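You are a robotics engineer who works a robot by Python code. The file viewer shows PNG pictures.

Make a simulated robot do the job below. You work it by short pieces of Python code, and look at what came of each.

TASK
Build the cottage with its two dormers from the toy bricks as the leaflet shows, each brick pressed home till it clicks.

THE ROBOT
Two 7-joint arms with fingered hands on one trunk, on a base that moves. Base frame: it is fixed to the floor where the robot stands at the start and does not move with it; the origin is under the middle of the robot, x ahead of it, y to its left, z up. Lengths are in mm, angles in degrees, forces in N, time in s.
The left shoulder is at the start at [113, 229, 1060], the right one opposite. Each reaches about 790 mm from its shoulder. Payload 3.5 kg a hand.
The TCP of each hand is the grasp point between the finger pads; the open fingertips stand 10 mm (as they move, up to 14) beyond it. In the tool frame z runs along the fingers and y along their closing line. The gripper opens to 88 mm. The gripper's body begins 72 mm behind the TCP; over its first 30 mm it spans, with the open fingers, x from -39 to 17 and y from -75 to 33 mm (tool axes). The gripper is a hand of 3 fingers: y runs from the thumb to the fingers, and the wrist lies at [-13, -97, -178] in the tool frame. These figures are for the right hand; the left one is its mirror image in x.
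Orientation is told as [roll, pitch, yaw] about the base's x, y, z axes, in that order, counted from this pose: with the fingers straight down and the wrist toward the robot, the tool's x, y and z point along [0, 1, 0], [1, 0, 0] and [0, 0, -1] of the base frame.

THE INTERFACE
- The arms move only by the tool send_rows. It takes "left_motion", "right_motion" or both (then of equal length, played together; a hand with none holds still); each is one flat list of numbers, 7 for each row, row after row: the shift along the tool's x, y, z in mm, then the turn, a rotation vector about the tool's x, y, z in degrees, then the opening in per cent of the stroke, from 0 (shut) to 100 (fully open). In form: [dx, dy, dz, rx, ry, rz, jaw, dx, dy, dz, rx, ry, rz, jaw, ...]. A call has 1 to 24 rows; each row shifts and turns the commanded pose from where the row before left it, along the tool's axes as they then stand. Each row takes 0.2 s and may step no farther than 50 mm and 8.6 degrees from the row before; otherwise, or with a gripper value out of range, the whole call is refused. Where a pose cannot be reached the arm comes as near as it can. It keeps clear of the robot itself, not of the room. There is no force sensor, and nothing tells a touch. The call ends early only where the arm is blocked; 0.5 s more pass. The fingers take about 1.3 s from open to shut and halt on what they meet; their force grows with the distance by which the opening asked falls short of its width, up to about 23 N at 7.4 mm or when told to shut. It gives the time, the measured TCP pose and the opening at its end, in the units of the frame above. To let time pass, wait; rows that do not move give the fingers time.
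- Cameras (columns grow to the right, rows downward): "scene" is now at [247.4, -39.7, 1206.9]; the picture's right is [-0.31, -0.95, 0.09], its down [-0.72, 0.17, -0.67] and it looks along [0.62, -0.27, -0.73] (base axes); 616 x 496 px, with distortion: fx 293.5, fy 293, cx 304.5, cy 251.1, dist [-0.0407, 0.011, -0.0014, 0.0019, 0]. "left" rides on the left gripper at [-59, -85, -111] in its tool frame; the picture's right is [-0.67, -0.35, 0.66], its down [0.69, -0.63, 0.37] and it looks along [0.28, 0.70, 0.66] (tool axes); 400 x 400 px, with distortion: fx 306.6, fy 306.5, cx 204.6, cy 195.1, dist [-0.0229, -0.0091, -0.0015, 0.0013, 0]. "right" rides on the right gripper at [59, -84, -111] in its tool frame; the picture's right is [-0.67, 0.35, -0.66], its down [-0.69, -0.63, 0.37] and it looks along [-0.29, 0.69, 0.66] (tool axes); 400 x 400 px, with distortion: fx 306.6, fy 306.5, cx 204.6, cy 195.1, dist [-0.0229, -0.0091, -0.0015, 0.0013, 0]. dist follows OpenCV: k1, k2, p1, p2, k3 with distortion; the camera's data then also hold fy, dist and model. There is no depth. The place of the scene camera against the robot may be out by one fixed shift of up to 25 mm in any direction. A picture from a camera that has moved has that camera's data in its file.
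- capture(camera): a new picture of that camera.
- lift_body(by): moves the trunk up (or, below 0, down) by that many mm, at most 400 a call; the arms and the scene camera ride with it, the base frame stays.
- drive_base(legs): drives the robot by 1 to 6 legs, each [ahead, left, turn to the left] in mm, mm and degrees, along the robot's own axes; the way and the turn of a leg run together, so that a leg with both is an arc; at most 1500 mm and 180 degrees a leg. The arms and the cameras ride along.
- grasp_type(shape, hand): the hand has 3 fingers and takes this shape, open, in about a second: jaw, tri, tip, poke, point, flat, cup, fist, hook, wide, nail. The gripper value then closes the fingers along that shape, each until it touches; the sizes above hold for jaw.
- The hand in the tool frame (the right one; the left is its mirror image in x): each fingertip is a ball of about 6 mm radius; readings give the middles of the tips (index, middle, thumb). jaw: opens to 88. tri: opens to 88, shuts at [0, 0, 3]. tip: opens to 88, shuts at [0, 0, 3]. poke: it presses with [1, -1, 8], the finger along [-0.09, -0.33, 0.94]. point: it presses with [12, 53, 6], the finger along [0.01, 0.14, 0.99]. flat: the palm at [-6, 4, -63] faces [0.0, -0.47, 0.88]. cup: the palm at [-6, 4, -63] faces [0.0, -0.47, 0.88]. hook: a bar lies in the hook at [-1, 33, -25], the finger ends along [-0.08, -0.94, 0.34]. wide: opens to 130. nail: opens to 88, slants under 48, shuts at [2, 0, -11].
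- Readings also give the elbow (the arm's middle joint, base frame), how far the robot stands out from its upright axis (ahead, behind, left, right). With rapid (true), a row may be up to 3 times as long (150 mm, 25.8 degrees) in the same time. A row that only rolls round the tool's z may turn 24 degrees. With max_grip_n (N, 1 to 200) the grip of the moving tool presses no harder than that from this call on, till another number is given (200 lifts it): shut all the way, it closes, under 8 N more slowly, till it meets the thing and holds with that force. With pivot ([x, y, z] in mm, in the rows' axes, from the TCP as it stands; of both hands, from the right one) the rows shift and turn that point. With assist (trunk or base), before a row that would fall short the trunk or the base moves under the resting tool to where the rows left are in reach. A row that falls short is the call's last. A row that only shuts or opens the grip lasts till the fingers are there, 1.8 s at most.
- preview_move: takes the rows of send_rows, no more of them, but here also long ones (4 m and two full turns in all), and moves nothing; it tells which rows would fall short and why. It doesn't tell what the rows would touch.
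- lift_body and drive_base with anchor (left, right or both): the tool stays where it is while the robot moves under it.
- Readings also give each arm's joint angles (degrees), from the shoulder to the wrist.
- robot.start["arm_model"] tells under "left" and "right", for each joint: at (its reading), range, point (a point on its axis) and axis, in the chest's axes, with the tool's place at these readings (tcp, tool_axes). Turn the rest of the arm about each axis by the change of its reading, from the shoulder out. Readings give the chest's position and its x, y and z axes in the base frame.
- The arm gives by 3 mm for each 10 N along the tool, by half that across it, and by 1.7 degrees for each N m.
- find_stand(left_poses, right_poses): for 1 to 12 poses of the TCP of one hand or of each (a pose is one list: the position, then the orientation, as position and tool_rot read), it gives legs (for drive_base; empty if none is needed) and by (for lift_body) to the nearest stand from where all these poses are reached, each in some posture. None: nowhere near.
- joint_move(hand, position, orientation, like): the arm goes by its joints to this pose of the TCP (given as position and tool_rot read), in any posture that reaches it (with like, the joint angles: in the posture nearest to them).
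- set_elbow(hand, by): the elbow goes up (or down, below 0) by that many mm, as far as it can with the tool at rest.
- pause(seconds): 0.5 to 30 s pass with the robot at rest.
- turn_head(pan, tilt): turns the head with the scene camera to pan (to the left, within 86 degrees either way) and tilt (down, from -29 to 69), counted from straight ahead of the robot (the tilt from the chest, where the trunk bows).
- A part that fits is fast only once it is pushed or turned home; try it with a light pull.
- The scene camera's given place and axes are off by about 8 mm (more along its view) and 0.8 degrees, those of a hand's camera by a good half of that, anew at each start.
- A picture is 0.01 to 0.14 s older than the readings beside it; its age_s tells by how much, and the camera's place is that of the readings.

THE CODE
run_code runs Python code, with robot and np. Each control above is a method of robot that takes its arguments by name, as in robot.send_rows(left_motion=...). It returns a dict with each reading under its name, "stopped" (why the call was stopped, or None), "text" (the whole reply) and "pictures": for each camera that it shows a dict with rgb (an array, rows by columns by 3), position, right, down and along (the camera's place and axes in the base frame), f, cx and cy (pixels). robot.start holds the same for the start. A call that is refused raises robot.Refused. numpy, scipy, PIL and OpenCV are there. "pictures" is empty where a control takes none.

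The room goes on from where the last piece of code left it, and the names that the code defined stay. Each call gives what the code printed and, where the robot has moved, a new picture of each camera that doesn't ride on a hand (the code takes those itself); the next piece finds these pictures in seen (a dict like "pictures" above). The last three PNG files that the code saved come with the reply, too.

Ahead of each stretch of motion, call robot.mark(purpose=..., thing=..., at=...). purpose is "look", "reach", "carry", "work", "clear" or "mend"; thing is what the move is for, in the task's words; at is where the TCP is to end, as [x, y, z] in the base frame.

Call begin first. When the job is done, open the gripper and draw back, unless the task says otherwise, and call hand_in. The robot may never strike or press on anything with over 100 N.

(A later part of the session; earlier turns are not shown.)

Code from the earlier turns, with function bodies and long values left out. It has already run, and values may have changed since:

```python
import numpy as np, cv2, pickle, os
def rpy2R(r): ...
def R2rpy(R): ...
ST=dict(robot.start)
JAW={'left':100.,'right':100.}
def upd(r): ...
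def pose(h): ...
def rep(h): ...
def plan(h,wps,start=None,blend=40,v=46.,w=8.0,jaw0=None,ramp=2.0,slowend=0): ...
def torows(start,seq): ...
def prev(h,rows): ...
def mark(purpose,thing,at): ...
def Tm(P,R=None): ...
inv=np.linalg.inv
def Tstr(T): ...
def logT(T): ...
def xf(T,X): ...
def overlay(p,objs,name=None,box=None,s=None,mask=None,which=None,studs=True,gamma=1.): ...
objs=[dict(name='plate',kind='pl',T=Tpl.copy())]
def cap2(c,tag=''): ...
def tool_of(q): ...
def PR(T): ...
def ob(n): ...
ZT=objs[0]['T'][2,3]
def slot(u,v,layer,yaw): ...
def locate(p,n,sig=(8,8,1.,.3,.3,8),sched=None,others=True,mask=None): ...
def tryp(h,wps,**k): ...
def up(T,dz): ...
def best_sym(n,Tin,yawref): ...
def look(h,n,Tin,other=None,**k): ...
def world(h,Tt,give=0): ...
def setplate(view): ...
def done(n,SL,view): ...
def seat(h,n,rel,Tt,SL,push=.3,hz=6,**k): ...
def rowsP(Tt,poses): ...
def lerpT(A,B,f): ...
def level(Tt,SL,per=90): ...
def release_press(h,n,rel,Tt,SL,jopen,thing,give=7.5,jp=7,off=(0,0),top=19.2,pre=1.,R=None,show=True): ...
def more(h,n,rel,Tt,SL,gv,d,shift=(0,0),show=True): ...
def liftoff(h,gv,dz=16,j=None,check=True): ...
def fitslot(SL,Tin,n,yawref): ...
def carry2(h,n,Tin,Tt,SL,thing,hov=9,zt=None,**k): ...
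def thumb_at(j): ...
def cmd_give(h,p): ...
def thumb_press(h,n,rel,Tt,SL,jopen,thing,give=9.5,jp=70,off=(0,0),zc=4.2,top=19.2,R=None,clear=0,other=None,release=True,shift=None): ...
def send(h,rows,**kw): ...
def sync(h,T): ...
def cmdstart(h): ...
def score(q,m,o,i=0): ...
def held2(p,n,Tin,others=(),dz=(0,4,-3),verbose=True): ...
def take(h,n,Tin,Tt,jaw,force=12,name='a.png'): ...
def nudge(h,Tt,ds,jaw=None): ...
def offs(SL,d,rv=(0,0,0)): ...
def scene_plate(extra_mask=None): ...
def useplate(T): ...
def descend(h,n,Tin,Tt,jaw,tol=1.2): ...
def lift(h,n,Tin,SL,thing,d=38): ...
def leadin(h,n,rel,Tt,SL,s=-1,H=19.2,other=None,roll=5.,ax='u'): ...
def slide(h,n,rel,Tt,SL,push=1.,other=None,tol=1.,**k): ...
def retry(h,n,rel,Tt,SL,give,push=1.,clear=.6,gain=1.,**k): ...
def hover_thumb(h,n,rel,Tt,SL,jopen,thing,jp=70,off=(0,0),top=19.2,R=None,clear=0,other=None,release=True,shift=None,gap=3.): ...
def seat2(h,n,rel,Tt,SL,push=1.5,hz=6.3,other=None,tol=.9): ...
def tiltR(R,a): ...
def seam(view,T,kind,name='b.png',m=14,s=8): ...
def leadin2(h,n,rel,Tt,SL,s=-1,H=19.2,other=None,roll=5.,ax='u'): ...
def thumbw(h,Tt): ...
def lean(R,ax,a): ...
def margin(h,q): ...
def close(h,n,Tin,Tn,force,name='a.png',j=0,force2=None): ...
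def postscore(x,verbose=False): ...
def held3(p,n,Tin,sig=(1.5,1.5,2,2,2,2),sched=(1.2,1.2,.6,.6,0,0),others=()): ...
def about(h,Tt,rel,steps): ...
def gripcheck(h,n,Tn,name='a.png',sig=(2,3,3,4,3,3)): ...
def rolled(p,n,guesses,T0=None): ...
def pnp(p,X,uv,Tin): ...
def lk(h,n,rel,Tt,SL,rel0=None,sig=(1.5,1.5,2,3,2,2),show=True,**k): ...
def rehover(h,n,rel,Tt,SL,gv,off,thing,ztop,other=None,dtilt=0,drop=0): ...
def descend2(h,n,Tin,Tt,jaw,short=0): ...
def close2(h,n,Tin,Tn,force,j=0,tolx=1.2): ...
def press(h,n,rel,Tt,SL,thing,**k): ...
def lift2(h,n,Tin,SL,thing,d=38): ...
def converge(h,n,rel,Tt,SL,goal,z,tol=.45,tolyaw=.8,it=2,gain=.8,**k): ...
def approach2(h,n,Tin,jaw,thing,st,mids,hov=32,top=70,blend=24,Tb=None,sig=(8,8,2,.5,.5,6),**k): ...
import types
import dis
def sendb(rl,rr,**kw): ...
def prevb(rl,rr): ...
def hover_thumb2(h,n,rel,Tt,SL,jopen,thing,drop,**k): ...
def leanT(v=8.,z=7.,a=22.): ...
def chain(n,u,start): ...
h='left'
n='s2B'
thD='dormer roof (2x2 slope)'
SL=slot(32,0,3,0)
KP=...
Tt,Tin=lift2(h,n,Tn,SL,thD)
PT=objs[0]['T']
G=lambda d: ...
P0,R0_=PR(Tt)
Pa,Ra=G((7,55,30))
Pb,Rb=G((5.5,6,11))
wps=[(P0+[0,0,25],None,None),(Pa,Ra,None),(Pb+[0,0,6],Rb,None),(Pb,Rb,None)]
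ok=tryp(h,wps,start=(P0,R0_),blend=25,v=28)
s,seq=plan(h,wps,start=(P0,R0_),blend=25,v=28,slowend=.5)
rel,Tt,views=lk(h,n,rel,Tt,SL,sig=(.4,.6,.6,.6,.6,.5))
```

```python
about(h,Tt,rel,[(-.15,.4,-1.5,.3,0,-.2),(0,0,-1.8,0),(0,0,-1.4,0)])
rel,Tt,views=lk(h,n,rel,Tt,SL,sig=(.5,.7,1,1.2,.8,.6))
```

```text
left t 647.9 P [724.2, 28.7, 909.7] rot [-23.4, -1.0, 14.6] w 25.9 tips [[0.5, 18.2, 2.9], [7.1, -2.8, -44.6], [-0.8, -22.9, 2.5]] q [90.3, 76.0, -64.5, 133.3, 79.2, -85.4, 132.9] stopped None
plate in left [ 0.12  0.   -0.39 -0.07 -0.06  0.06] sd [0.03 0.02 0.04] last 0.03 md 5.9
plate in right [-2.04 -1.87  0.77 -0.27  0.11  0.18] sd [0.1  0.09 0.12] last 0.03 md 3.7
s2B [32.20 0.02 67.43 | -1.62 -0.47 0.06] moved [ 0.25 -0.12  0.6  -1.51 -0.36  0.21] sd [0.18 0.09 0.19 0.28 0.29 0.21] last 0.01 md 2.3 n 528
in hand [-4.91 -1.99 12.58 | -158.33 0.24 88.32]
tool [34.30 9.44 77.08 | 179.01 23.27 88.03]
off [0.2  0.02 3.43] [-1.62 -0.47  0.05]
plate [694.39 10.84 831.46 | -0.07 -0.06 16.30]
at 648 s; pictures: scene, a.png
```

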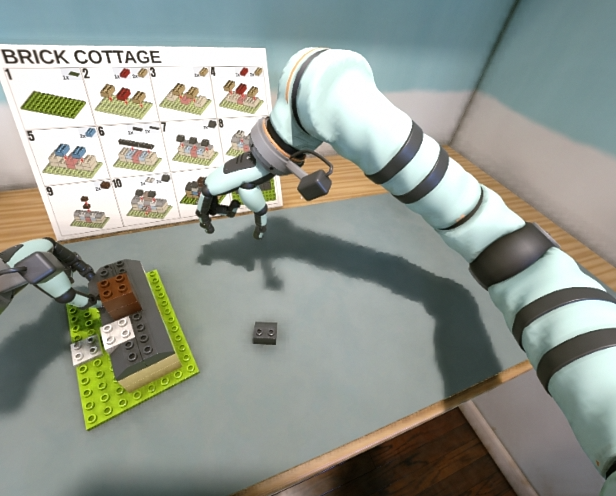

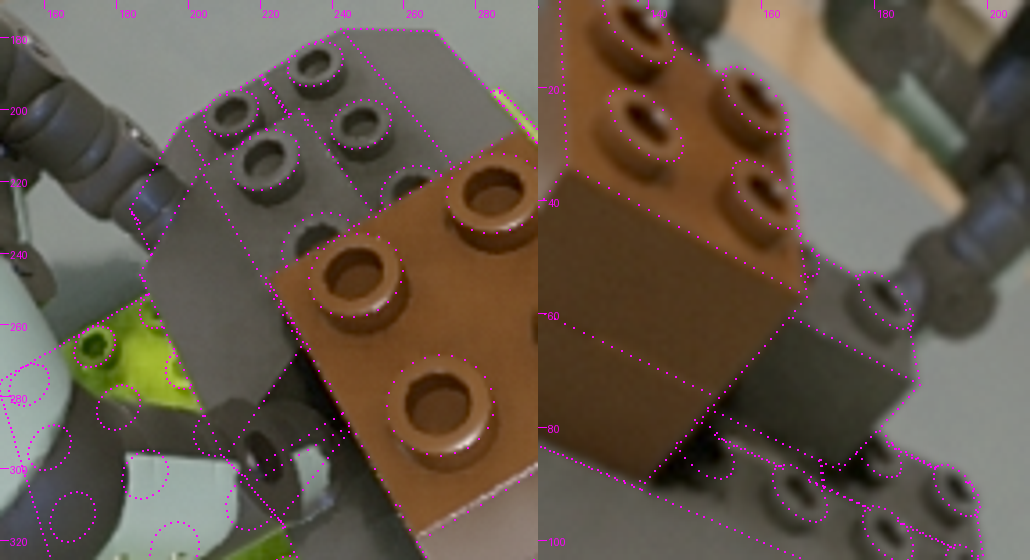

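```python
def thumbpath(h,Tt,SL,pts,jopen,**k):
    """pts: (thumb place from the slot, R, jaw), plate axes"""
    wps=[(SL[:3,3]+np.array(p,float)-R@thumb_at(j),R,j) for p,R,j in pts]
    s,seq=plan(h,wps,start=PR(Tt),jaw0=jopen,**k); print(np.round([xf(Tm(P,R),thumb_at(j))-SL[:3,3] for P,R,j in seq]).tolist())
    rows=torows(s,seq); t=prev(h,rows); assert t.startswith('every row'),t
    return rows
sync(h,objs[0]['T']@Tt)
R0=Tt[:3,:3]; R1=tiltR(level(Tt,SL),8); print(R2rpy(R0),R2rpy(R1)); Rm=lambda f:lerpT(Tm([0,0,0],R0),Tm([0,0,0],R1),f)[:3,:3]
t0=xf(Tt,thumb_at(47))-SL[:3,3]; print(t0)
rows=thumbpath(h,Tt,SL,[(t0+[-1,3,8],R0,47),((t0[0],12,37),Rm(.25),50),((0,8,39),Rm(.8),66),((2.3,-2.8,35.5),R1,70)],47,v=20,w=7,blend=6,ramp=1.2)
```

```text
[0. 0. 0.] [-0.46 -7.33  3.19]
[-25.     9.25  10.44]
[[-26.0, 12.0, 17.0], [-25.0, 12.0, 34.0], [-12.0, 10.0, 38.0], [1.0, 4.0, 38.0], [2.0, -3.0, 35.0]]
at 648 s; pictures: scene
```

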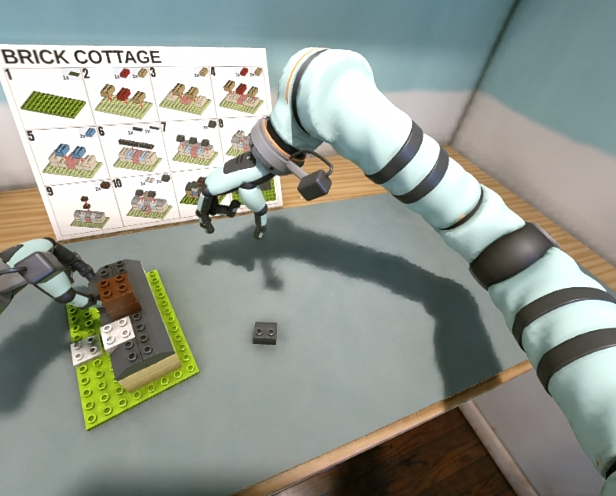

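```python
R0=np.array([[0,1.,0],[1,0,0],[0,0,-1]])
def gl(c):
    s={i.argval for i in dis.get_instructions(c) if i.opname=='LOAD_GLOBAL'}
    for k in c.co_consts:
        if isinstance(k,types.CodeType): s|=gl(k)
    return s
used={}
for k,v in list(globals().items()):
    if isinstance(v,types.FunctionType) and v.__code__.co_filename.startswith('code'):
        for g in gl(v.__code__): used.setdefault(g,[]).append(k)
for g in ['R0','R1','Rm','G','t0','w','d','t','s','P0','Pa','Ra','Pb','Rb','PT','DL','KP','A','B','a','b','c','pts','pR','q','x','T','P','R','i','k','f','o','p','r']:
    if g in used: print(g,used[g])
print(R2rpy(pose('left')[1]),ST['left_tool_rot'])
Ra_=Tt[:3,:3]; Rb_=tiltR(level(Tt,SL),8); print(R2rpy(Ra_),R2rpy(Rb_)); Rmid=lambda f:lerpT(Tm([0,0,0],Ra_),Tm([0,0,0],Rb_),f)[:3,:3]
rows=thumbpath(h,Tt,SL,[(t0+[-1,3,8],Ra_,47),((t0[0],12,37),Rmid(.25),50),((0,8,39),Rmid(.8),66),((2.3,-2.8,35.5),Rb_,70)],47,v=20,w=7,blend=6,ramp=1.2)
```

```text
R0 ['Rm']
R1 ['Rm']
G ['lp']
PT ['G', 'chain']
DL ['chain']
[-23.4  -1.   14.6] [-23.4, -1.0, 14.6]
[-23.28  -0.91  -1.58] [ 0. -8.  0.]
[[-26.0, 11.0, 17.0], [-25.0, 12.0, 33.0], [-17.0, 11.0, 38.0], [-6.0, 9.0, 39.0], [1.0, 3.0, 37.0], [2.0, -3.0, 36.0]]
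at 648 s; pictures: scene
```

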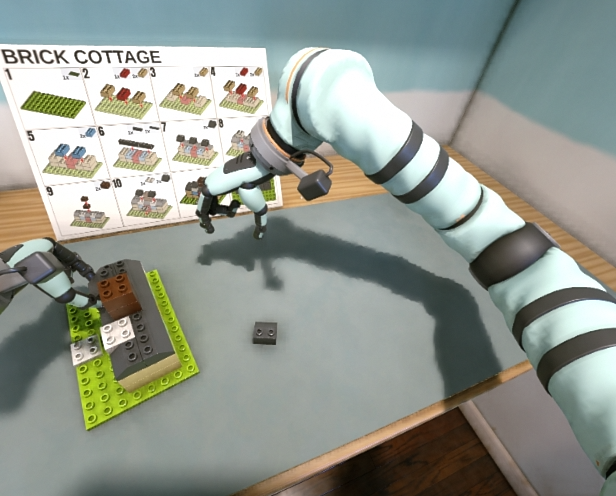

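```python
used={}
for k,v in list(globals().items()):
    if isinstance(v,types.FunctionType) and v.__globals__ is globals():
        for g in gl(v.__code__): used.setdefault(g,[]).append(k)
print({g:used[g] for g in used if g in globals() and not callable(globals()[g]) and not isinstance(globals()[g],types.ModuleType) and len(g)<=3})
mark('work',thD,xf(objs[0]['T'],SL[:3,3]+[39,-3,28]))
send(h,[[0,0,0,0,0,0,47]]); send(h,rows,max_grip_n=200); rep(h)
rel,Tt,views=look(h,n,inv(Tt)@rel,rel0=up(SL,3.3),sig=(1,1,2,3,2,1.5),sched=(1.5,.6,0)); print('off',logT(inv(SL)@rel),'thumb',thumbw(h,Tt)-SL[:3,3])
```

```text
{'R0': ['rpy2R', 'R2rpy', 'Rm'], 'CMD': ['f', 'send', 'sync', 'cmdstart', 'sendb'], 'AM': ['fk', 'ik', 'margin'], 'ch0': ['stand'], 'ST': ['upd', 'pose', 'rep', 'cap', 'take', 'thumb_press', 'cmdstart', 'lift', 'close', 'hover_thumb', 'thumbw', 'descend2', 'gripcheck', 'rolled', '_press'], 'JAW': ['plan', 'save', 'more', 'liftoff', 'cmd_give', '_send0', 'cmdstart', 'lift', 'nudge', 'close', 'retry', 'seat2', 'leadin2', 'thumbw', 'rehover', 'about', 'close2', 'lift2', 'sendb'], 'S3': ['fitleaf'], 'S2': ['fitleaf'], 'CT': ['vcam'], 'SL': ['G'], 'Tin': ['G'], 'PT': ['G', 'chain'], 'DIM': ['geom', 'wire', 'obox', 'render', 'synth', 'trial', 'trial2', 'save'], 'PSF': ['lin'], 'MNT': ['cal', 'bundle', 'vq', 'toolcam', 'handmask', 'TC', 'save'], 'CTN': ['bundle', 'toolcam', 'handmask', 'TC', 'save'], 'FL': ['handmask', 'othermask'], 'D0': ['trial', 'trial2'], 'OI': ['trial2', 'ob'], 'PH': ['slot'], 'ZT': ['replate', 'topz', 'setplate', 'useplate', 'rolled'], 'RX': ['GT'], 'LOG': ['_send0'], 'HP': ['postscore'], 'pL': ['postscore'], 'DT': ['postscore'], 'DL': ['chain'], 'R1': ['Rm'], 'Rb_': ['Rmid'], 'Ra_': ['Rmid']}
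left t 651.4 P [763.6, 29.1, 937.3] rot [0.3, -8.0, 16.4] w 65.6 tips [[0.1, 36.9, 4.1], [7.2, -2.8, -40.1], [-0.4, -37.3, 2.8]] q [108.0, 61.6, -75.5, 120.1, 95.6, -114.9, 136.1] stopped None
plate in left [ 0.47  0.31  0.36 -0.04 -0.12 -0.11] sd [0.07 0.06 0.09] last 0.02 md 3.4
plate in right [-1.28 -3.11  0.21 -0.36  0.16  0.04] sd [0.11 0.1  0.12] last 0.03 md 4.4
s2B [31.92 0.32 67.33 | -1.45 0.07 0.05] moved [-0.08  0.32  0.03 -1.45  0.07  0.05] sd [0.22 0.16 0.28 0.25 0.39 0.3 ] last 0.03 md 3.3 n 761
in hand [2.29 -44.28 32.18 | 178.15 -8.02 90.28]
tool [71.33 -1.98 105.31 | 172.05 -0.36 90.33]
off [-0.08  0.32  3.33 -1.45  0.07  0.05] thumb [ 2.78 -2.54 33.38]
at 651 s; pictures: scene, a.png
```

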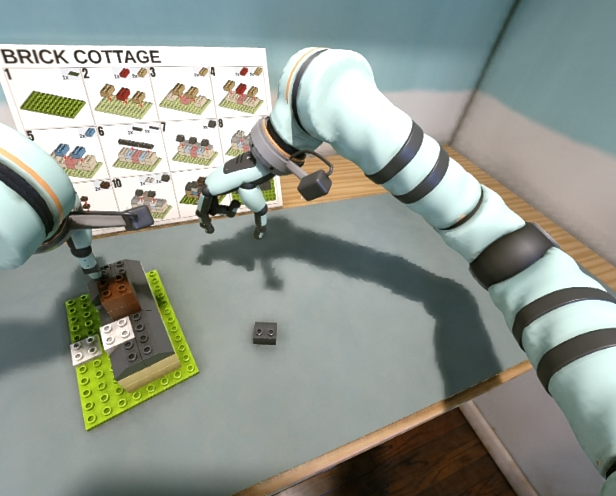

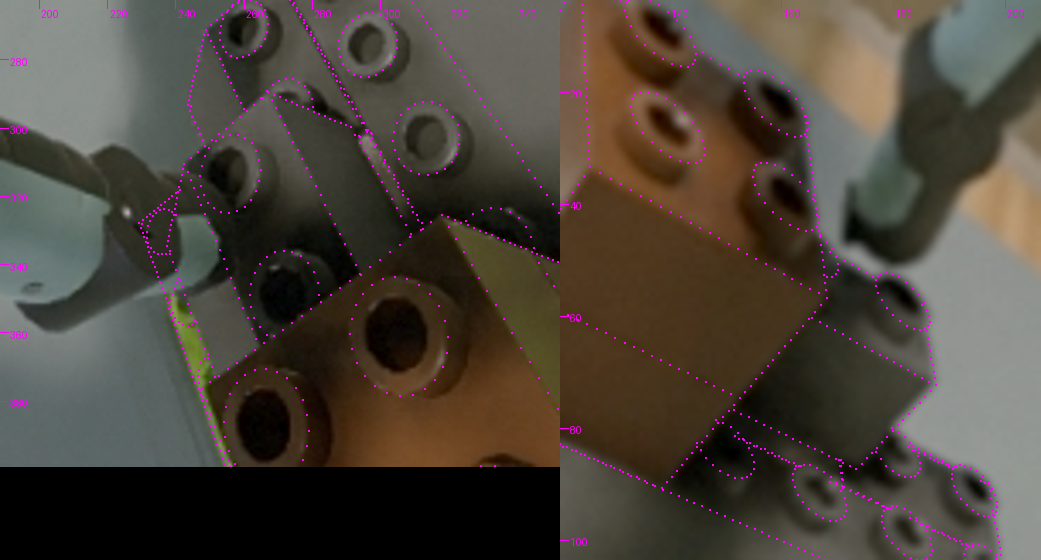

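```python
rel,Tt,views,gv=press(h,n,rel,Tt,SL,thD,off=(2.5,-3),give=9,zc=5.5,ff=(2,0),sched=(1.5,.6,0))
```

```text
left t 652.9 P [761.6, 28.1, 929.1] rot [0.2, -7.1, 16.5] w 62.5 tips [[0.1, 36.9, 4.1], [7.2, -2.8, -40.1], [1.4, -38.1, 2.0]] q [106.5, 61.3, -75.5, 119.5, 94.5, -113.6, 135.4] stopped None
plate in left [ 1.38  0.95 -0.74 -0.15 -0.06 -0.17] sd [0.06 0.05 0.09] last 0.03 md 3.2
plate in right [-1.12 -2.33  0.99 -0.42  0.14  0.12] sd [0.11 0.1  0.13] last 0.04 md 4.4
s2B [31.96 0.06 63.71 | 0.12 0.31 0.01] moved [-0.04  0.06 -1.09  0.12  0.31  0.01] sd [0.18 0.13 0.26 0.32 0.43 0.25] last 0.03 md 3.4 n 661
in hand [2.53 -42.11 28.03 | 179.89 -7.32 90.37]
tool [70.34 -2.32 96.67 | 172.98 -0.19 90.38]
off [-0.04  0.06 -0.29  0.12  0.31  0.01] give 9.0 thumb [ 0.76 -1.15 26.03]
plate [695.44 12.14 831.10 | -0.15 -0.06 16.13]
at 653 s; pictures: scene, a.png, b.png
```

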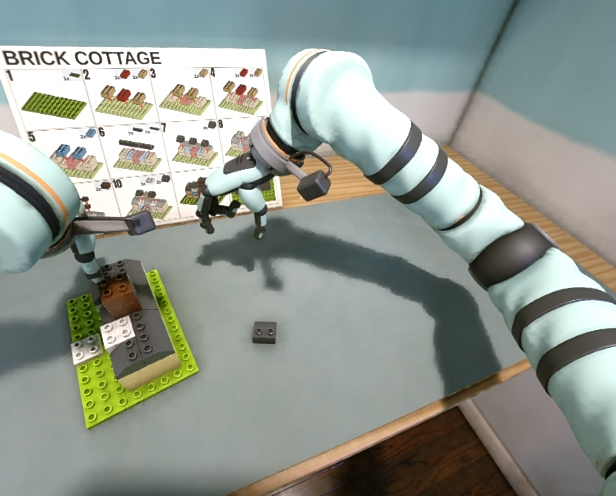

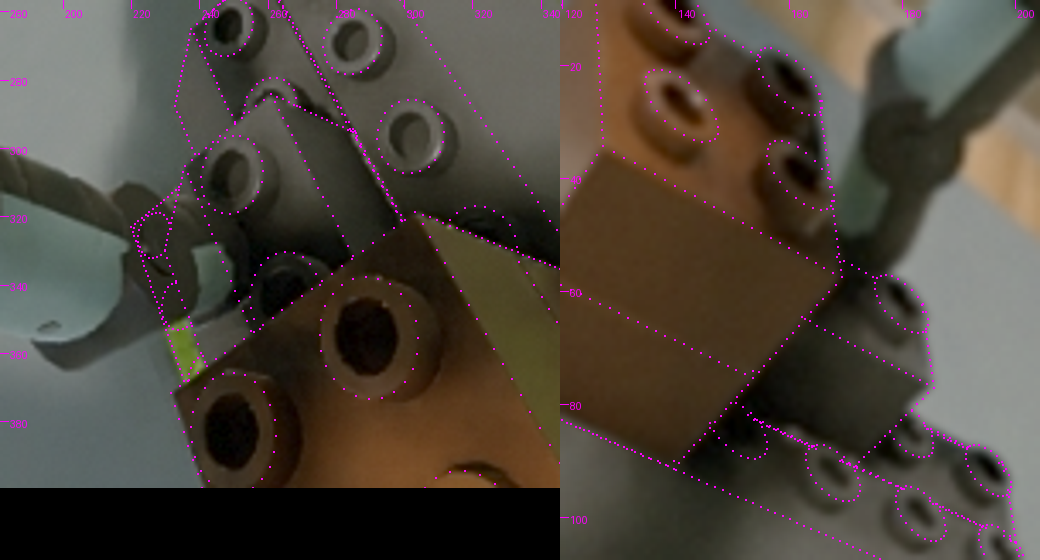

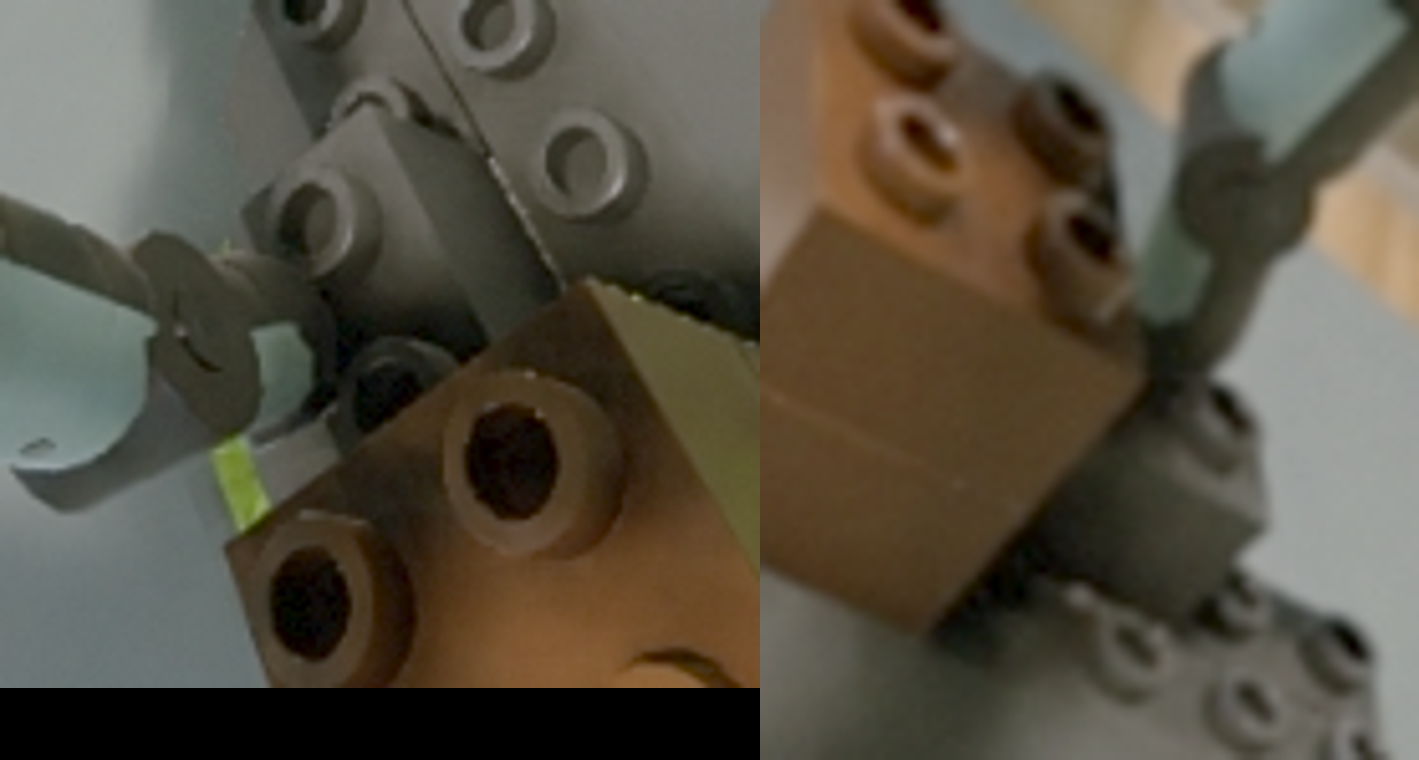

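```python
done(n,SL,views[0])
n='s2A'; SL=slot(-32,0,3,0); Tin=leanT(7.6,7.4,22); PT=objs[0]['T']
P,R=PR(ob(n)['T']@inv(Tin)); sR=cmdstart('right'); sL=cmdstart('left')
REST=(np.array([650.,-450,985]),rpy2R([0,0,25]))
s,seqR=plan('right',[(REST[0],REST[1],100)],start=sR,v=40); rr=torows(s,seqR)
wl=[(sL[0]+[0,0,66],None,None),(np.array([715.,-85,990]),(-10,-3,-50),None),(P+[0,0,95],R,52),(P+[0,0,36],R,52)]
s,seqL=plan('left',wl,start=sL,blend=28,slowend=.5); rl=torows(s,seqL); print(len(rr),len(rl))
rl2=[[0,0,0,0,0,0,JAW['left']]]*1+rl
for i in range(len(rl2)):
    a=seqR[min(i,len(seqR)-1)]; b=seqL[i-1] if i>=1 else sL
    A=xf(Tm(a[0],a[1]),KP['right']); B=xf(Tm(b[0],b[1]),KP['left']); print(i,int(np.linalg.norm(A[:,None]-B[None],axis=2).min()),xf(inv(PT),b[0]).round(),end=' | ')
print(prevb(rl2,rr)[:400])
```

```text
plate [695.44 12.14 831.10 | -0.15 -0.06 16.13]
aim minus tracked [ 0.89  0.2  -1.1 ]
aim minus tracked [-0.95 -1.55  0.12]
11 21
0 105 [70. -4. 88.] | 1 122 [70. -4. 99.] | 2 152 [ 70.  -5. 133.] | 3 186 [ 62. -14. 151.] | 4 223 [ 55. -23. 154.] | 5 257 [ 46. -33. 155.] | 6 293 [ 37. -44. 156.] | 7 317 [ 28. -55. 156.] | 8 335 [ 19. -66. 157.] | 9 344 [ 10. -77. 157.] | 10 335 [  1. -87. 157.] | 11 317 [ -8. -97. 155.] | 12 299 [ -18. -108.  151.] | 13 283 [ -28. -117.  144.] | 14 268 [ -38. -127.  137.] | 15 255 [ -48. -136.  130.] | 16 244 [ -59. -145.  123.] | 17 234 [ -69. -155.  116.] | 18 229 [ -77. -162.  107.] | 19 229 [ -84. -169.   82.] | 20 232 [ -85. -169.   55.] | 21 234 [ -85. -169.   46.] | every row is in reach
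left fingertips at the last pose, as now bent (base frame): [[647.0, -208.0, 875.0], [681.0, -177.0, 913.0], [672.0, -137.0, 876.0]]
right fingertips at the last pose, as now bent (base frame): [[679.0, -437.0, 981.0], [650.0, -458.0, 1023.0], [620.0, -464.0, 981.0]]
at 653 s; pictures: scene
```

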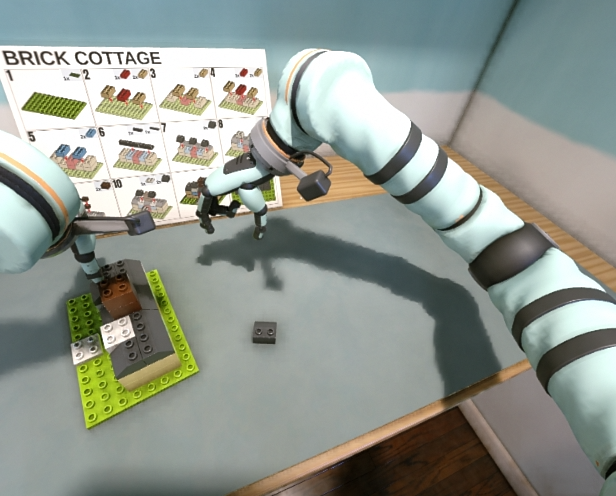

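```python
mark('reach',thD,P)
sendb(rl2,rr)
p=cap2(h,'over '+n); q,o=locate(p,n,sig=(8,8,2,.5,.5,6)); ob(n)['T']=o[0]['T']; print(Tstr(o[0]['T'])); overlay(q,o,'a.png',which=[0],s=3.5,gamma=.6); Tt=tool_of(q); print(ST['left_elbow'])
sync(h,Tt); w=chain('s2A',-32,None)[1:]; print(tryp('left',w,start=PR(Tt)))
```

```text
left t 658.4 P [662.0, -173.5, 877.9] rot [-22.0, -0.2, -107.9] w 44.7 tips [[-0.5, 28.6, 2.9], [6.8, -3.3, -39.7], [-0.6, -29.2, 3.1]] q [91.1, 25.2, -52.9, 77.0, 144.8, -104.9, 1.5] stopped None
right t 658.4 P [649.7, -449.4, 983.9] rot [0.1, 0.1, 25.0] w 82.3 tips [[-0.6, 48.8, 1.0], [-7.1, -3.1, -38.8], [-0.5, -50.1, 1.5]] q [14.7, 90.1, 32.2, 122.8, 125.6, -94.6, 42.7] stopped None
s2A [655.05 -169.93 831.03 | 0.54 0.77 -106.86] moved [-1.02  1.43 -0.81  0.53  0.77  0.88] sd [0.25 0.1  0.36 0.29 0.24 0.21] last 0.01 md 4.1 n 3026
[655.05 -169.93 831.03 | 0.54 0.77 -106.86]
[617.3, 139.4, 981.0]
s2A -32 [ 663.26 -173.6   840.91] [ -21.46    0.77 -106.86] [663.16  12.18 905.65] [-22.     0.    16.13]
(True, 26, 'every row is in reach')
at 658 s; pictures: scene, a.png
```

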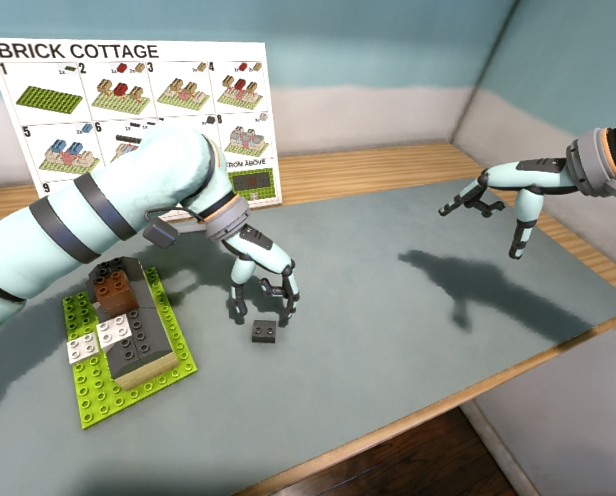

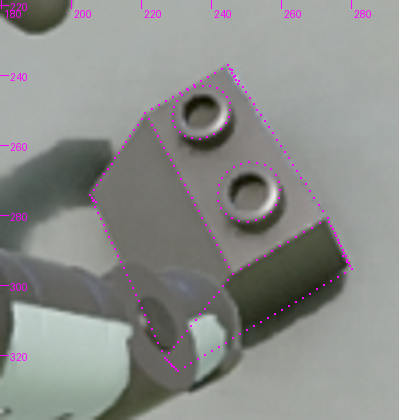

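```python
r=upd(robot.set_elbow(hand='left',by=80)); rep(h); print(ST['left_elbow'])
def forearm_clear(Tt,E,dz=0):
    W=xf(Tt,[13,-97,-178])+[0,0,dz]; E=np.array(E)+[0,0,dz*.8]; C=xf(objs[0]['T'],[(u,v,106.4) for u in (-13,13) for v in (-29,-3)])
    t=np.clip((C-E)@(W-E)/((W-E)@(W-E)),0,1); return np.linalg.norm(C-(E+t[:,None]*(W-E)),axis=1).min()
p=cap2(h,'over '+n); q,o=locate(p,n,sig=(4,4,2,.5,.5,3)); ob(n)['T']=o[0]['T']; Tt=tool_of(q)
print('axis to chimney now, at the pick',forearm_clear(Tt,ST['left_elbow']),forearm_clear(Tt,ST['left_elbow'],-37))
```

```text
left t 659.5 P [661.6, -173.3, 878.3] rot [-22.0, -0.2, -107.9] w 44.7 tips [[-0.5, 28.6, 2.9], [6.8, -3.3, -39.7], [-0.6, -29.2, 3.1]] q [106.5, 32.2, -80.1, 77.0, 160.4, -84.0, -18.6] stopped None
[625.5, 148.8, 1063.9]
s2A [655.31 -169.73 831.34 | 0.86 1.13 -106.81] moved [-0.27  0.19  0.31  0.33  0.37  0.04] sd [0.24 0.1  0.35 0.29 0.24 0.21] last 0.04 md 3.9 n 2980
axis to chimney now, at the pick 107.62208471019014 73.24215293813808
at 660 s; pictures: scene
```

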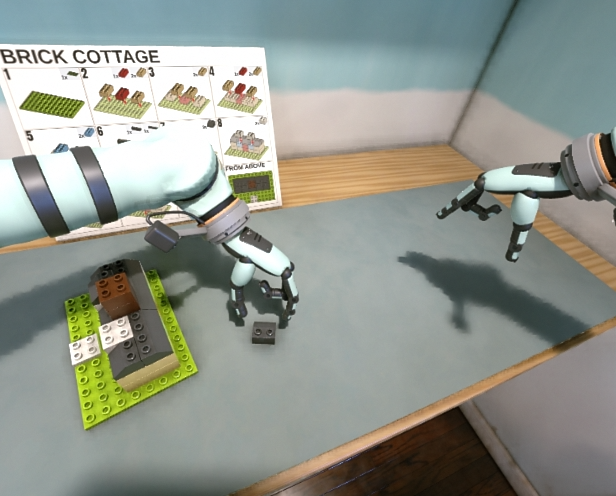

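```python
sync(h,Tt); w=chain('s2A',-32,None)[1:]; ok=tryp('left',w,start=PR(Tt)); print(ok); assert ok[0]
Tin=leanT(7.6,7.6,22)
Tt,Tn=descend2(h,n,Tin,Tt,52)
print('tips above table',xf(Tt,ST[h+'_fingertips'])[:,2]-ZT,ST['left_elbow'],forearm_clear(Tt,ST['left_elbow']))
```

```text
s2A -32 [ 663.45 -173.44  841.26] [ -21.14    1.13 -106.81] [663.16  12.18 905.65] [-22.     0.    16.13]
(True, 26, 'every row is in reach')
left t 660.8 P [662.5, -173.6, 843.3] rot [-21.8, -0.2, -107.0] w 44.7 tips [[-0.5, 28.6, 2.9], [6.8, -3.3, -39.7], [-0.6, -29.2, 3.1]] q [98.2, 29.8, -73.5, 76.2, 151.2, -85.9, -15.7] stopped None
s2A [656.98 -170.86 831.39 | 0.67 0.87 -107.09] moved [ 0.58  1.94  0.03 -0.19 -0.27 -0.28] sd [0.18 0.06 0.2  0.17 0.17 0.14] last 0.03 md 3.3 n 5023
in tool [-3.58 -0.45 13.08 | -157.54 -1.11 89.74]
tips in brick [[28.9, 6.8, 8.8], [-3.8, 29.7, 44.8], [-28.9, 6.5, 7.5]]
tips above table [ 7.99 44.69  7.58] [621.4, 151.0, 1020.4] 70.32542592883458
at 661 s; pictures: scene, a.png
```

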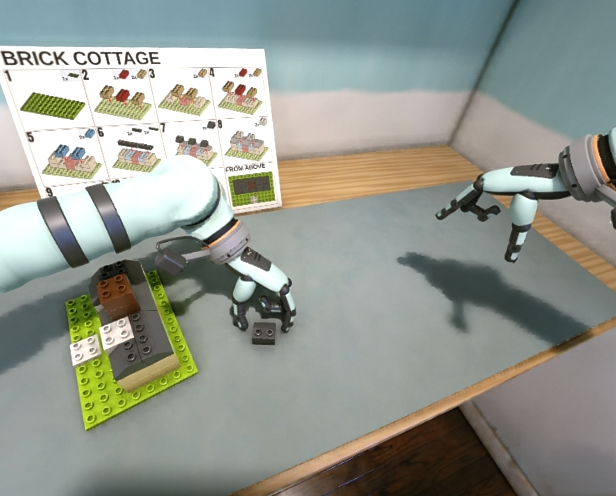

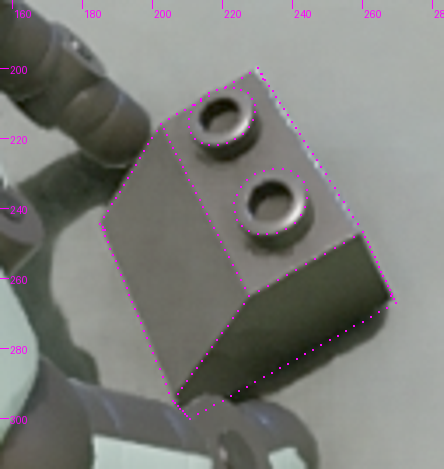

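```python
Tin=leanT(8.0,7.7,22); d=Tn[:3,3]-Tin[:3,3]; d[1]=0; print(d)
send(h,[[*d,0,0,0,50],[0,0,0,0,0,0,0]],max_grip_n=7); rep(h)
Tt,Tn=gripcheck(h,n,Tm(-d)@Tn,sig=(2,3,2,2,2,3))
```

```text
[0.96 0.   0.25]
left t 662.5 P [664.7, -172.6, 843.8] rot [-21.8, -0.2, -107.1] w 29.6 tips [[0.3, 19.0, 3.0], [6.9, -3.1, -43.8], [0.1, -20.7, 1.9]] q [97.2, 29.3, -71.8, 75.8, 150.1, -87.3, -14.6] stopped None
in hand [-4.39 -0.71 13.45 | -156.74 -0.97 89.20] md 3.8 sd [0.22 0.07 0.23 0.21 0.22 0.16]
tips apart 28.6 world [655.31 -169.75 830.77 | 1.49 1.06 -106.64]
tips in brick [[19.6, 8.3, 8.2], [-3.2, 33.0, 48.1], [-20.1, 8.8, 8.4]]
at 662 s; pictures: scene, a.png
```

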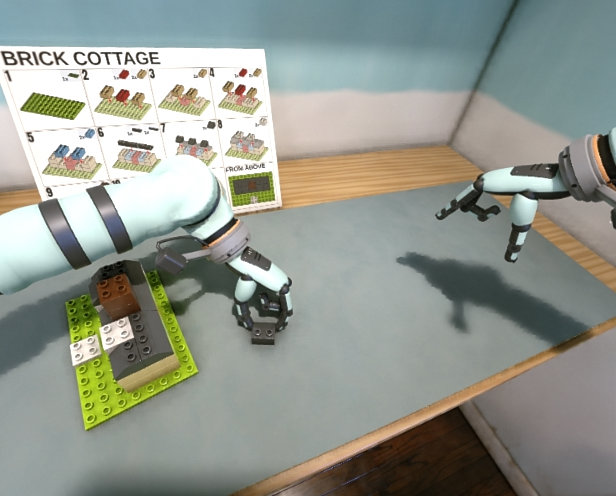

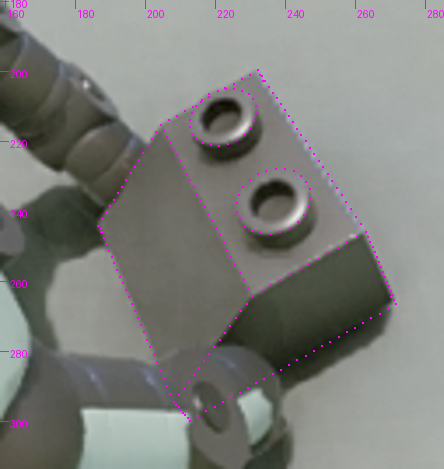

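```python
Tt,Tin=lift2(h,n,Tn,SL,thD); print(ST['left_elbow'],forearm_clear(Tt,ST['left_elbow']))
r_=scene_plate()
```

```text
left t 664.1 P [664.3, -174.6, 883.2] rot [-21.7, -0.2, -107.0] w 29.2 tips [[0.3, 19.0, 3.0], [6.5, -2.4, -48.8], [0.1, -20.7, 1.9]] q [99.3, 30.0, -67.3, 76.5, 152.0, -92.3, -8.9] stopped None
in hand [-3.94 0.44 14.48 | -156.67 -0.04 89.38] md 3.5 sd [0.15 0.06 0.18 0.18 0.17 0.14]
tips apart 29.0 world [656.32 -170.97 869.41 | 1.63 0.03 -106.38]
tips in brick [[18.6, 8.3, 9.0], [-2.8, 34.7, 54.0], [-21.1, 8.9, 9.8]]
moved in hand [ 1.17  0.   -1.09  0.07 -0.93  0.21]
[624.5, 149.5, 1031.2] 98.79543311456024
plate in scene [-1.63 -1.51  0.13 -0.06  0.13  0.05] sd [0.13 0.07 0.18] last 0.01 md 9.2
plate (scene) [694.30 10.24 831.98 | -0.06 0.13 16.18]
at 664 s; pictures: scene, b.png
```

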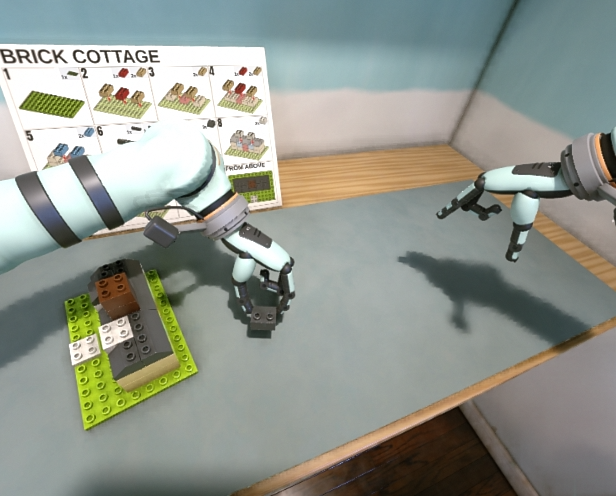

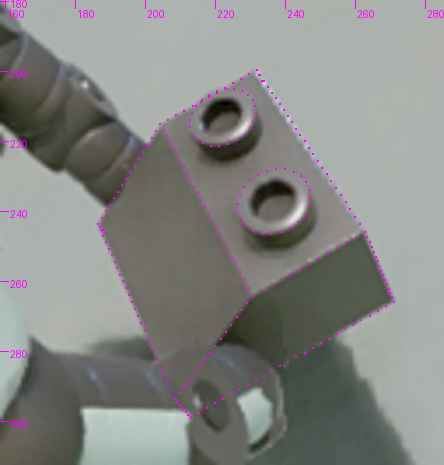

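```python
Tin=lerpT(Tin,Tn,.5); useplate(Tm([694.8,11.2,ZT],16.2)); PT=objs[0]['T']
Gp=lambda d:PR(PT@offs(SL,d)@inv(Tin))
P0,R0_=PR(Tt); Pa,Ra=Gp((-22,16,34)); Pb,Rb=Gp((-5.5,6,11))
wps=[(P0+[0,0,58],None,None),(Pa,Ra,None),(Pb+[0,0,7],Rb,None),(Pb,Rb,None)]
ok=tryp(h,wps,start=(P0,R0_),blend=25,v=34); print(ok)
s,seq=plan(h,wps,start=(P0,R0_),blend=25,v=34,slowend=.5)
BOX=[((-80,-48,0),(80,16,68)),((-16,-32,0),(16,0,106.4)),((16,-16,0),(48,16,87.2))]
def boxd(X): return min(np.linalg.norm(np.maximum(np.maximum(np.array(lo)-X,X-np.array(hi)),0),axis=1).min() for lo,hi in BOX)
for P_,R_,j in seq:
    T=inv(PT)@Tm(P_,R_); print(xf(T@Tin,[0,0,0]).round(),int(R2rpy(T[:3,:3])[2]),'brick %.0f'%boxd(xf(T@Tin,[(a,b,z) for a in(-16,16) for b in(-16,0,16) for z in (0,6)])),'fingers %.0f'%boxd(xf(T,[(0,19,3),(-3,32,-15),(-8,42,-45),(7,25,-25),(0,-21,3),(0,-35,-25)])),'cam %.0f'%boxd(xf(T,[(-62,-93,-119)])))
```

```text
(False, 20, 'left hand would fall short: row 17, 18 (row 17: joint 4 at its end (1 is at the shoulder); short by 10.0 mm and 7.0 degrees; another posture of the arm reaches the last pose; with assist the robot looks for a place from which the ')
[ -87. -164.   47.] -123 brick 94 fingers 97 cam 102
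[ -87. -164.   72.] -123 brick 94 fingers 103 cam 124
[ -87. -155.   92.] -119 brick 89 fingers 98 cam 139
[ -86. -147.   96.] -111 brick 84 fingers 90 cam 142
[ -85. -136.   96.] -103 brick 76 fingers 79 cam 144
[ -83. -124.   97.] -95 brick 67 fingers 67 cam 148
[ -82. -113.   97.] -87 brick 56 fingers 57 cam 153
[ -80. -102.   97.] -79 brick 46 fingers 49 cam 158
[-78. -90.  97.] -71 brick 37 fingers 42 cam 164
[-76. -79.  97.] -63 brick 31 fingers 38 cam 170
[-73. -67.  97.] -55 brick 29 fingers 37 cam 176
[-71. -56.  97.] -47 brick 29 fingers 37 cam 181
[-68. -44.  97.] -39 brick 29 fingers 30 cam 184
[-65. -32.  98.] -31 brick 27 fingers 25 cam 186
[-63. -20.  98.] -23 brick 26 fingers 22 cam 187
[-60.  -8.  98.] -15 brick 24 fingers 21 cam 187
[-56.   2.  97.] -7 brick 25 fingers 22 cam 187
[-52.  10.  95.] 0 brick 20 fingers 25 cam 183
[-39.   7.  82.] 0 brick 7 fingers 15 cam 166
[-38.   6.  75.] 0 brick 6 fingers 14 cam 160
at 664 s; pictures: scene
```

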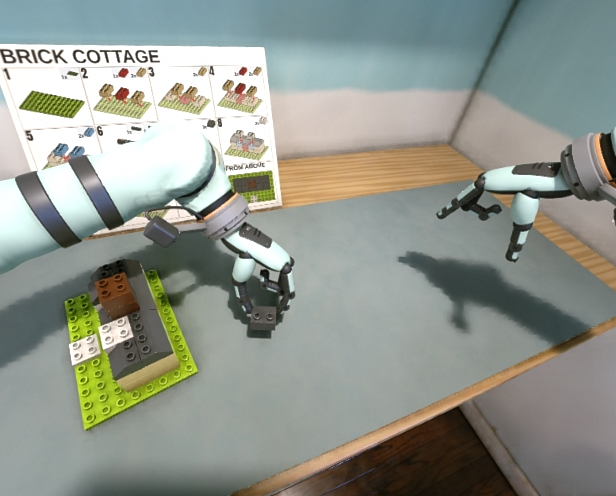

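```python
rep(h); Tt2,Tn2=gripcheck(h,n,Tin,name='b.png',sig=(1,1,1,2,2,2))
def clearances(seq):
    for P_,R_,j in seq:
        T=inv(PT)@Tm(P_,R_); print(xf(T@Tin,[0,0,0]).round(),int(R2rpy(T[:3,:3])[2]),'brick %.0f'%boxd(xf(T@Tin,[(a,b,z) for a in(-16,16) for b in(-16,0,16) for z in (0,6)])),'fingers %.0f'%boxd(xf(T,[(0,19,3),(-3,32,-15),(-8,42,-45),(7,25,-25),(0,-21,3),(0,-35,-25)])))
for da in [(-12,10,45),(-8,10,50),(-6,8,55)]:
    Pa,Ra=Gp(da); wps=[(P0+[0,0,70],None,None),(Pa,Ra,None),(Pb+[0,0,7],Rb,None),(Pb,Rb,None),Gp((0,0,2))+(None,)]
    print(da,tryp(h,wps,start=(P0,R0_),blend=22,v=34))
for du in (-8,-12,-16,-20):
    Pa,Ra=Gp((-6,8,55)); print(du,tryp(h,[(P0+[0,0,70],None,None),(Pa,Ra,None),(Pb,Rb,None),Gp((du,6,11))+(None,)],start=(P0,R0_),blend=22,v=34)[::2])
```

```text
left t 664.1 P [664.3, -174.6, 883.2] rot [-21.7, -0.2, -107.0] w 29.2 tips [[0.3, 19.0, 3.0], [6.5, -2.4, -48.8], [0.1, -20.7, 1.9]] q [99.3, 30.0, -67.3, 76.5, 152.0, -92.3, -8.9] stopped None
in hand [-3.94 0.44 14.47 | -156.67 -0.03 89.40] md 3.4 sd [0.15 0.06 0.18 0.18 0.17 0.14]
tips apart 29.0 world [656.32 -170.97 869.42 | 1.63 0.02 -106.39]
tips in brick [[18.6, 8.3, 8.9], [-2.8, 34.7, 54.0], [-21.1, 8.9, 9.8]]
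(-12, 10, 45) (False, 21, 'left hand would fall short: row 19 (row 19: joint 4, 6 at its end (1 is at the shoulder); short by 8.0 mm and 3.0 degrees; another posture of the arm reaches the last pose; with assist the robot looks for a place from which the ro')
(-8, 10, 50) (True, 21, 'every row is in reach')
(-6, 8, 55) (True, 21, 'every row is in reach')
-8 (False, 'left hand would fall short: row 20 (row 20: joint 4, 6 at its end (1 is at the shoulder); short by 13.0 mm and 0.0 degrees; another posture of the arm reaches the last pose; with assist the robot looks for a place from which the r')
-12 (False, 'left hand would fall short: row 20, 21 (row 20: joint 4, 6 at its end (1 is at the shoulder); short by 14.0 mm and 0.0 degrees; another posture of the arm reaches the last pose; with assist the robot looks for a place from which t')
-16 (False, 'left hand would fall short: row 20, 21 (row 20: joint 4, 6 at its end (1 is at the shoulder); short by 21.0 mm and 0.0 degrees; another posture of the arm reaches the last pose; with assist the robot looks for a place from which t')
-20 (False, 'left hand would fall short: row 19, 20, 21 (row 19: joint 4 at its end (1 is at the shoulder); short by 5.0 mm and 1.0 degrees; another posture of the arm reaches the last pose; with assist the robot looks for a place from which t')
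at 664 s; pictures: scene, b.png
```

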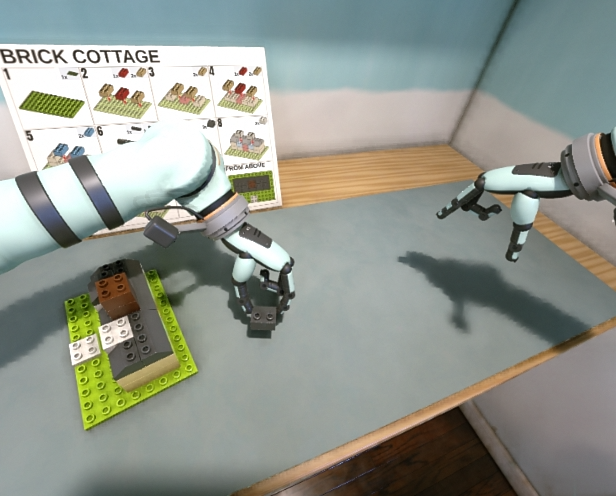

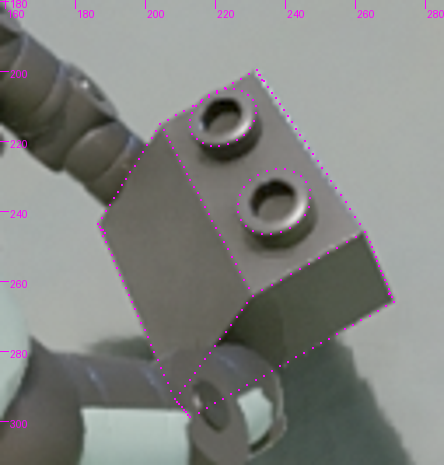

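```python
mark('carry',thD,Pb)
r=upd(robot.drive_base(legs=[[-60,0,0]])); rep(h); print(r['stopped'],ST['robot x, y, heading'] if 'robot x, y, heading' in ST else r['text'][:1200])
Tt,Tn2=gripcheck(h,n,Tin,name='b.png',sig=(1,1,1,2,2,2)); sync(h,Tt); sync('right',Tm(*pose('right')))
r_=scene_plate()
P0,R0_=PR(Tt); Pa,Ra=Gp((-20,14,36)); Pb,Rb=Gp((-5.5,6,11))
wps=[(P0+[0,0,60],None,None),(Pa,Ra,None),(Pb+[0,0,7],Rb,None),(Pb,Rb,None)]
print(tryp(h,wps+[Gp((-25,6,11))+(None,)],start=(P0,R0_),blend=25,v=34))
s,seq=plan(h,wps,start=(P0,R0_),blend=25,v=34,slowend=.5); clearances(seq)
```

```text
left t 665.6 P [605.5, -173.3, 880.4] rot [-22.0, -0.1, -107.1] w 29.2 tips [[0.3, 19.0, 3.0], [6.5, -2.4, -48.8], [0.1, -20.7, 1.9]] q [99.2, 29.9, -67.5, 76.2, 152.2, -92.6, -8.8] stopped None
None [141.0, -105.5, 0.0]
in hand [-3.72 0.39 14.40 | -156.57 -0.21 90.11] md 3.3 sd [0.16 0.06 0.18 0.18 0.18 0.14]
tips apart 29.0 world [597.38 -171.28 869.79 | 1.41 0.04 -107.12]
tips in brick [[18.6, 8.3, 8.9], [-3.0, 34.5, 53.9], [-21.1, 8.4, 9.9]]
plate in scene [-0.03 -1.07 -0.6  -0.02  0.17 -0.01] sd [0.23 0.09 0.25] last 0.03 md 10.2
plate (scene) [695.07 10.15 831.25 | -0.02 0.17 16.19]
(True, 21, 'every row is in reach')
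[-144. -147.   47.] -123 brick 102 fingers 87
[-144. -147.   71.] -123 brick 103 fingers 93
[-141. -140.   94.] -120 brick 98 fingers 96
[-138. -134.   98.] -113 brick 91 fingers 90
[-134. -125.   99.] -105 brick 80 fingers 82
[-129. -115.   99.] -98 brick 69 fingers 72
[-123. -106.   99.] -90 brick 59 fingers 64
[-118.  -96.   99.] -82 brick 50 fingers 58
[-113.  -86.   99.] -75 brick 42 fingers 52
[-107.  -77.   99.] -67 brick 37 fingers 48
[-101.  -67.   99.] -60 brick 35 fingers 47
[-95. -57.  99.] -52 brick 34 fingers 45
[-89. -47.  99.] -44 brick 32 fingers 41
[-83. -37. 100.] -37 brick 32 fingers 40
[-77. -27. 100.] -29 brick 32 fingers 34
[-70. -16. 100.] -22 brick 32 fingers 29
[-64.  -6. 100.] -14 brick 29 fingers 25
[-58.   2.  99.] -7 brick 26 fingers 24
[-50.  10.  96.] 0 brick 18 fingers 23
[-38.   6.  81.] 0 brick 6 fingers 15
[-38.   6.  75.] 0 brick 6 fingers 14
at 666 s; pictures: scene, b.png
```

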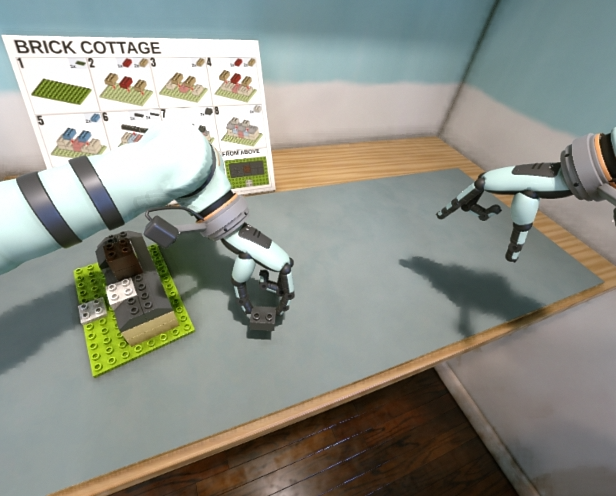

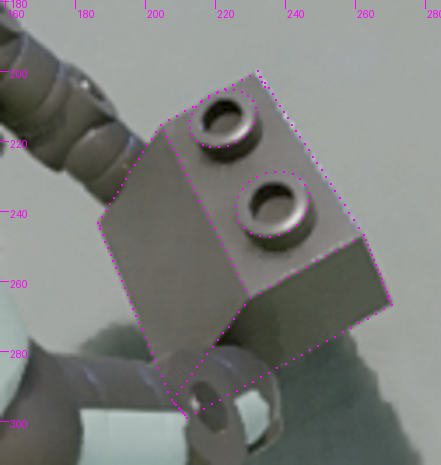

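```python
Pb,Rb=Gp((-6.5,6,11)); wps=[(P0+[0,0,60],None,None),(Pa,Ra,None),(Pb+[0,0,7],Rb,None),(Pb,Rb,None)]
s,seq=plan(h,wps,start=(P0,R0_),blend=25,v=34,slowend=.5); rows=torows(s,seq); t=prev(h,rows); assert t.startswith('every row'),t
send(h,rows); rep(h)
rel,Tt,views=look(h,n,Tin,other='',sig=(.3,.5,.5,.6,.6,.5),sched=(1.2,.6,0)); print('off',rel[:3,3]-SL[:3,3],logT(inv(SL)@rel)[3:]); setplate(views[0])
```

```text
left t 670.8 P [653.2, 13.3, 918.7] rot [-23.5, -0.8, 15.7] w 29.2 tips [[0.3, 19.0, 3.0], [6.5, -2.4, -48.8], [-0.7, -20.5, 1.8]] q [103.7, 75.9, -78.1, 135.4, 79.4, -83.2, 140.5] stopped None
plate in left [ 1.1  -0.05 -0.52 -0.11 -0.18  0.02] sd [0.02 0.03 0.05] last 0.02 md 6.5
s2A [-40.15 6.91 74.45 | 1.11 -0.14 -1.09] moved [-0.26  0.43 -0.18  1.15 -0.3  -1.14] sd [0.17 0.07 0.19 0.21 0.21 0.15] last 0.03 md 3.5 n 4139
in hand [-3.70 -0.39 13.95 | -155.57 -0.69 90.44]
tool [-39.81 15.83 85.79 | 179.34 23.33 89.33]
off [-8.15  6.91 10.45] [ 1.11 -0.15 -1.09]
plate [695.87 11.46 831.33 | -0.11 -0.18 16.22]
at 671 s; pictures: scene, a.png
```

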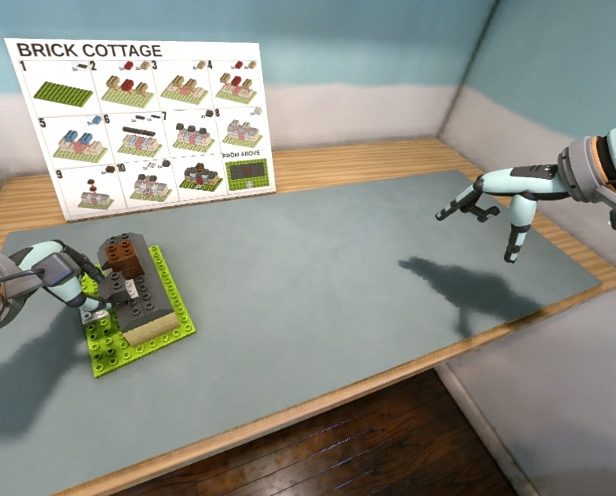

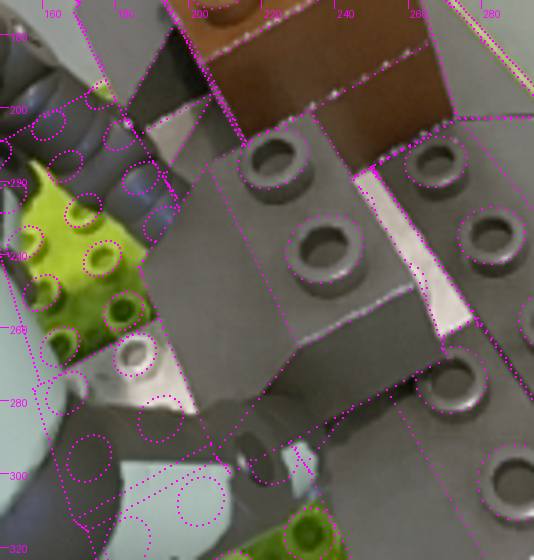

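```python
sync(h,objs[0]['T']@Tt)
about(h,Tt,rel,[(2.4,-2.5,-.8,-.3,0,.4),(2.6,-2.5,-1.1,-.3,0,.4),(1.3,-1.2,-1.0,-.2,0,.2)])
rel,Tt,views=lk(h,n,rel,Tt,SL,sig=(.4,.5,.5,.6,.6,.5),other='')
```

```text
left t 672.0 P [659.1, 12.0, 914.9] rot [-24.0, -0.8, 16.5] w 29.2 tips [[0.3, 19.0, 3.0], [6.5, -2.4, -48.8], [-0.7, -20.5, 1.8]] q [105.8, 75.4, -80.0, 134.4, 79.0, -82.2, 141.4] stopped None
plate in left [-0.94  1.05 -0.92  0.04 -0.15  0.02] sd [0.02 0.03 0.04] last 0.03 md 5.7
s2A [-33.76 2.67 71.60 | 0.91 0.03 -0.45] moved [-0.09  0.16  0.08  0.42  0.17 -0.14] sd [0.15 0.07 0.19 0.21 0.19 0.16] last 0.03 md 3.2 n 4125
in hand [-3.59 -0.48 13.81 | -155.15 -0.90 90.50]
tool [-33.45 11.56 82.77 | 179.36 23.95 90.11]
off [-1.76  2.67  7.6 ] [ 0.91  0.03 -0.45]
plate [694.67 12.20 830.93 | 0.04 -0.15 16.24]
at 672 s; pictures: scene, a.png
```

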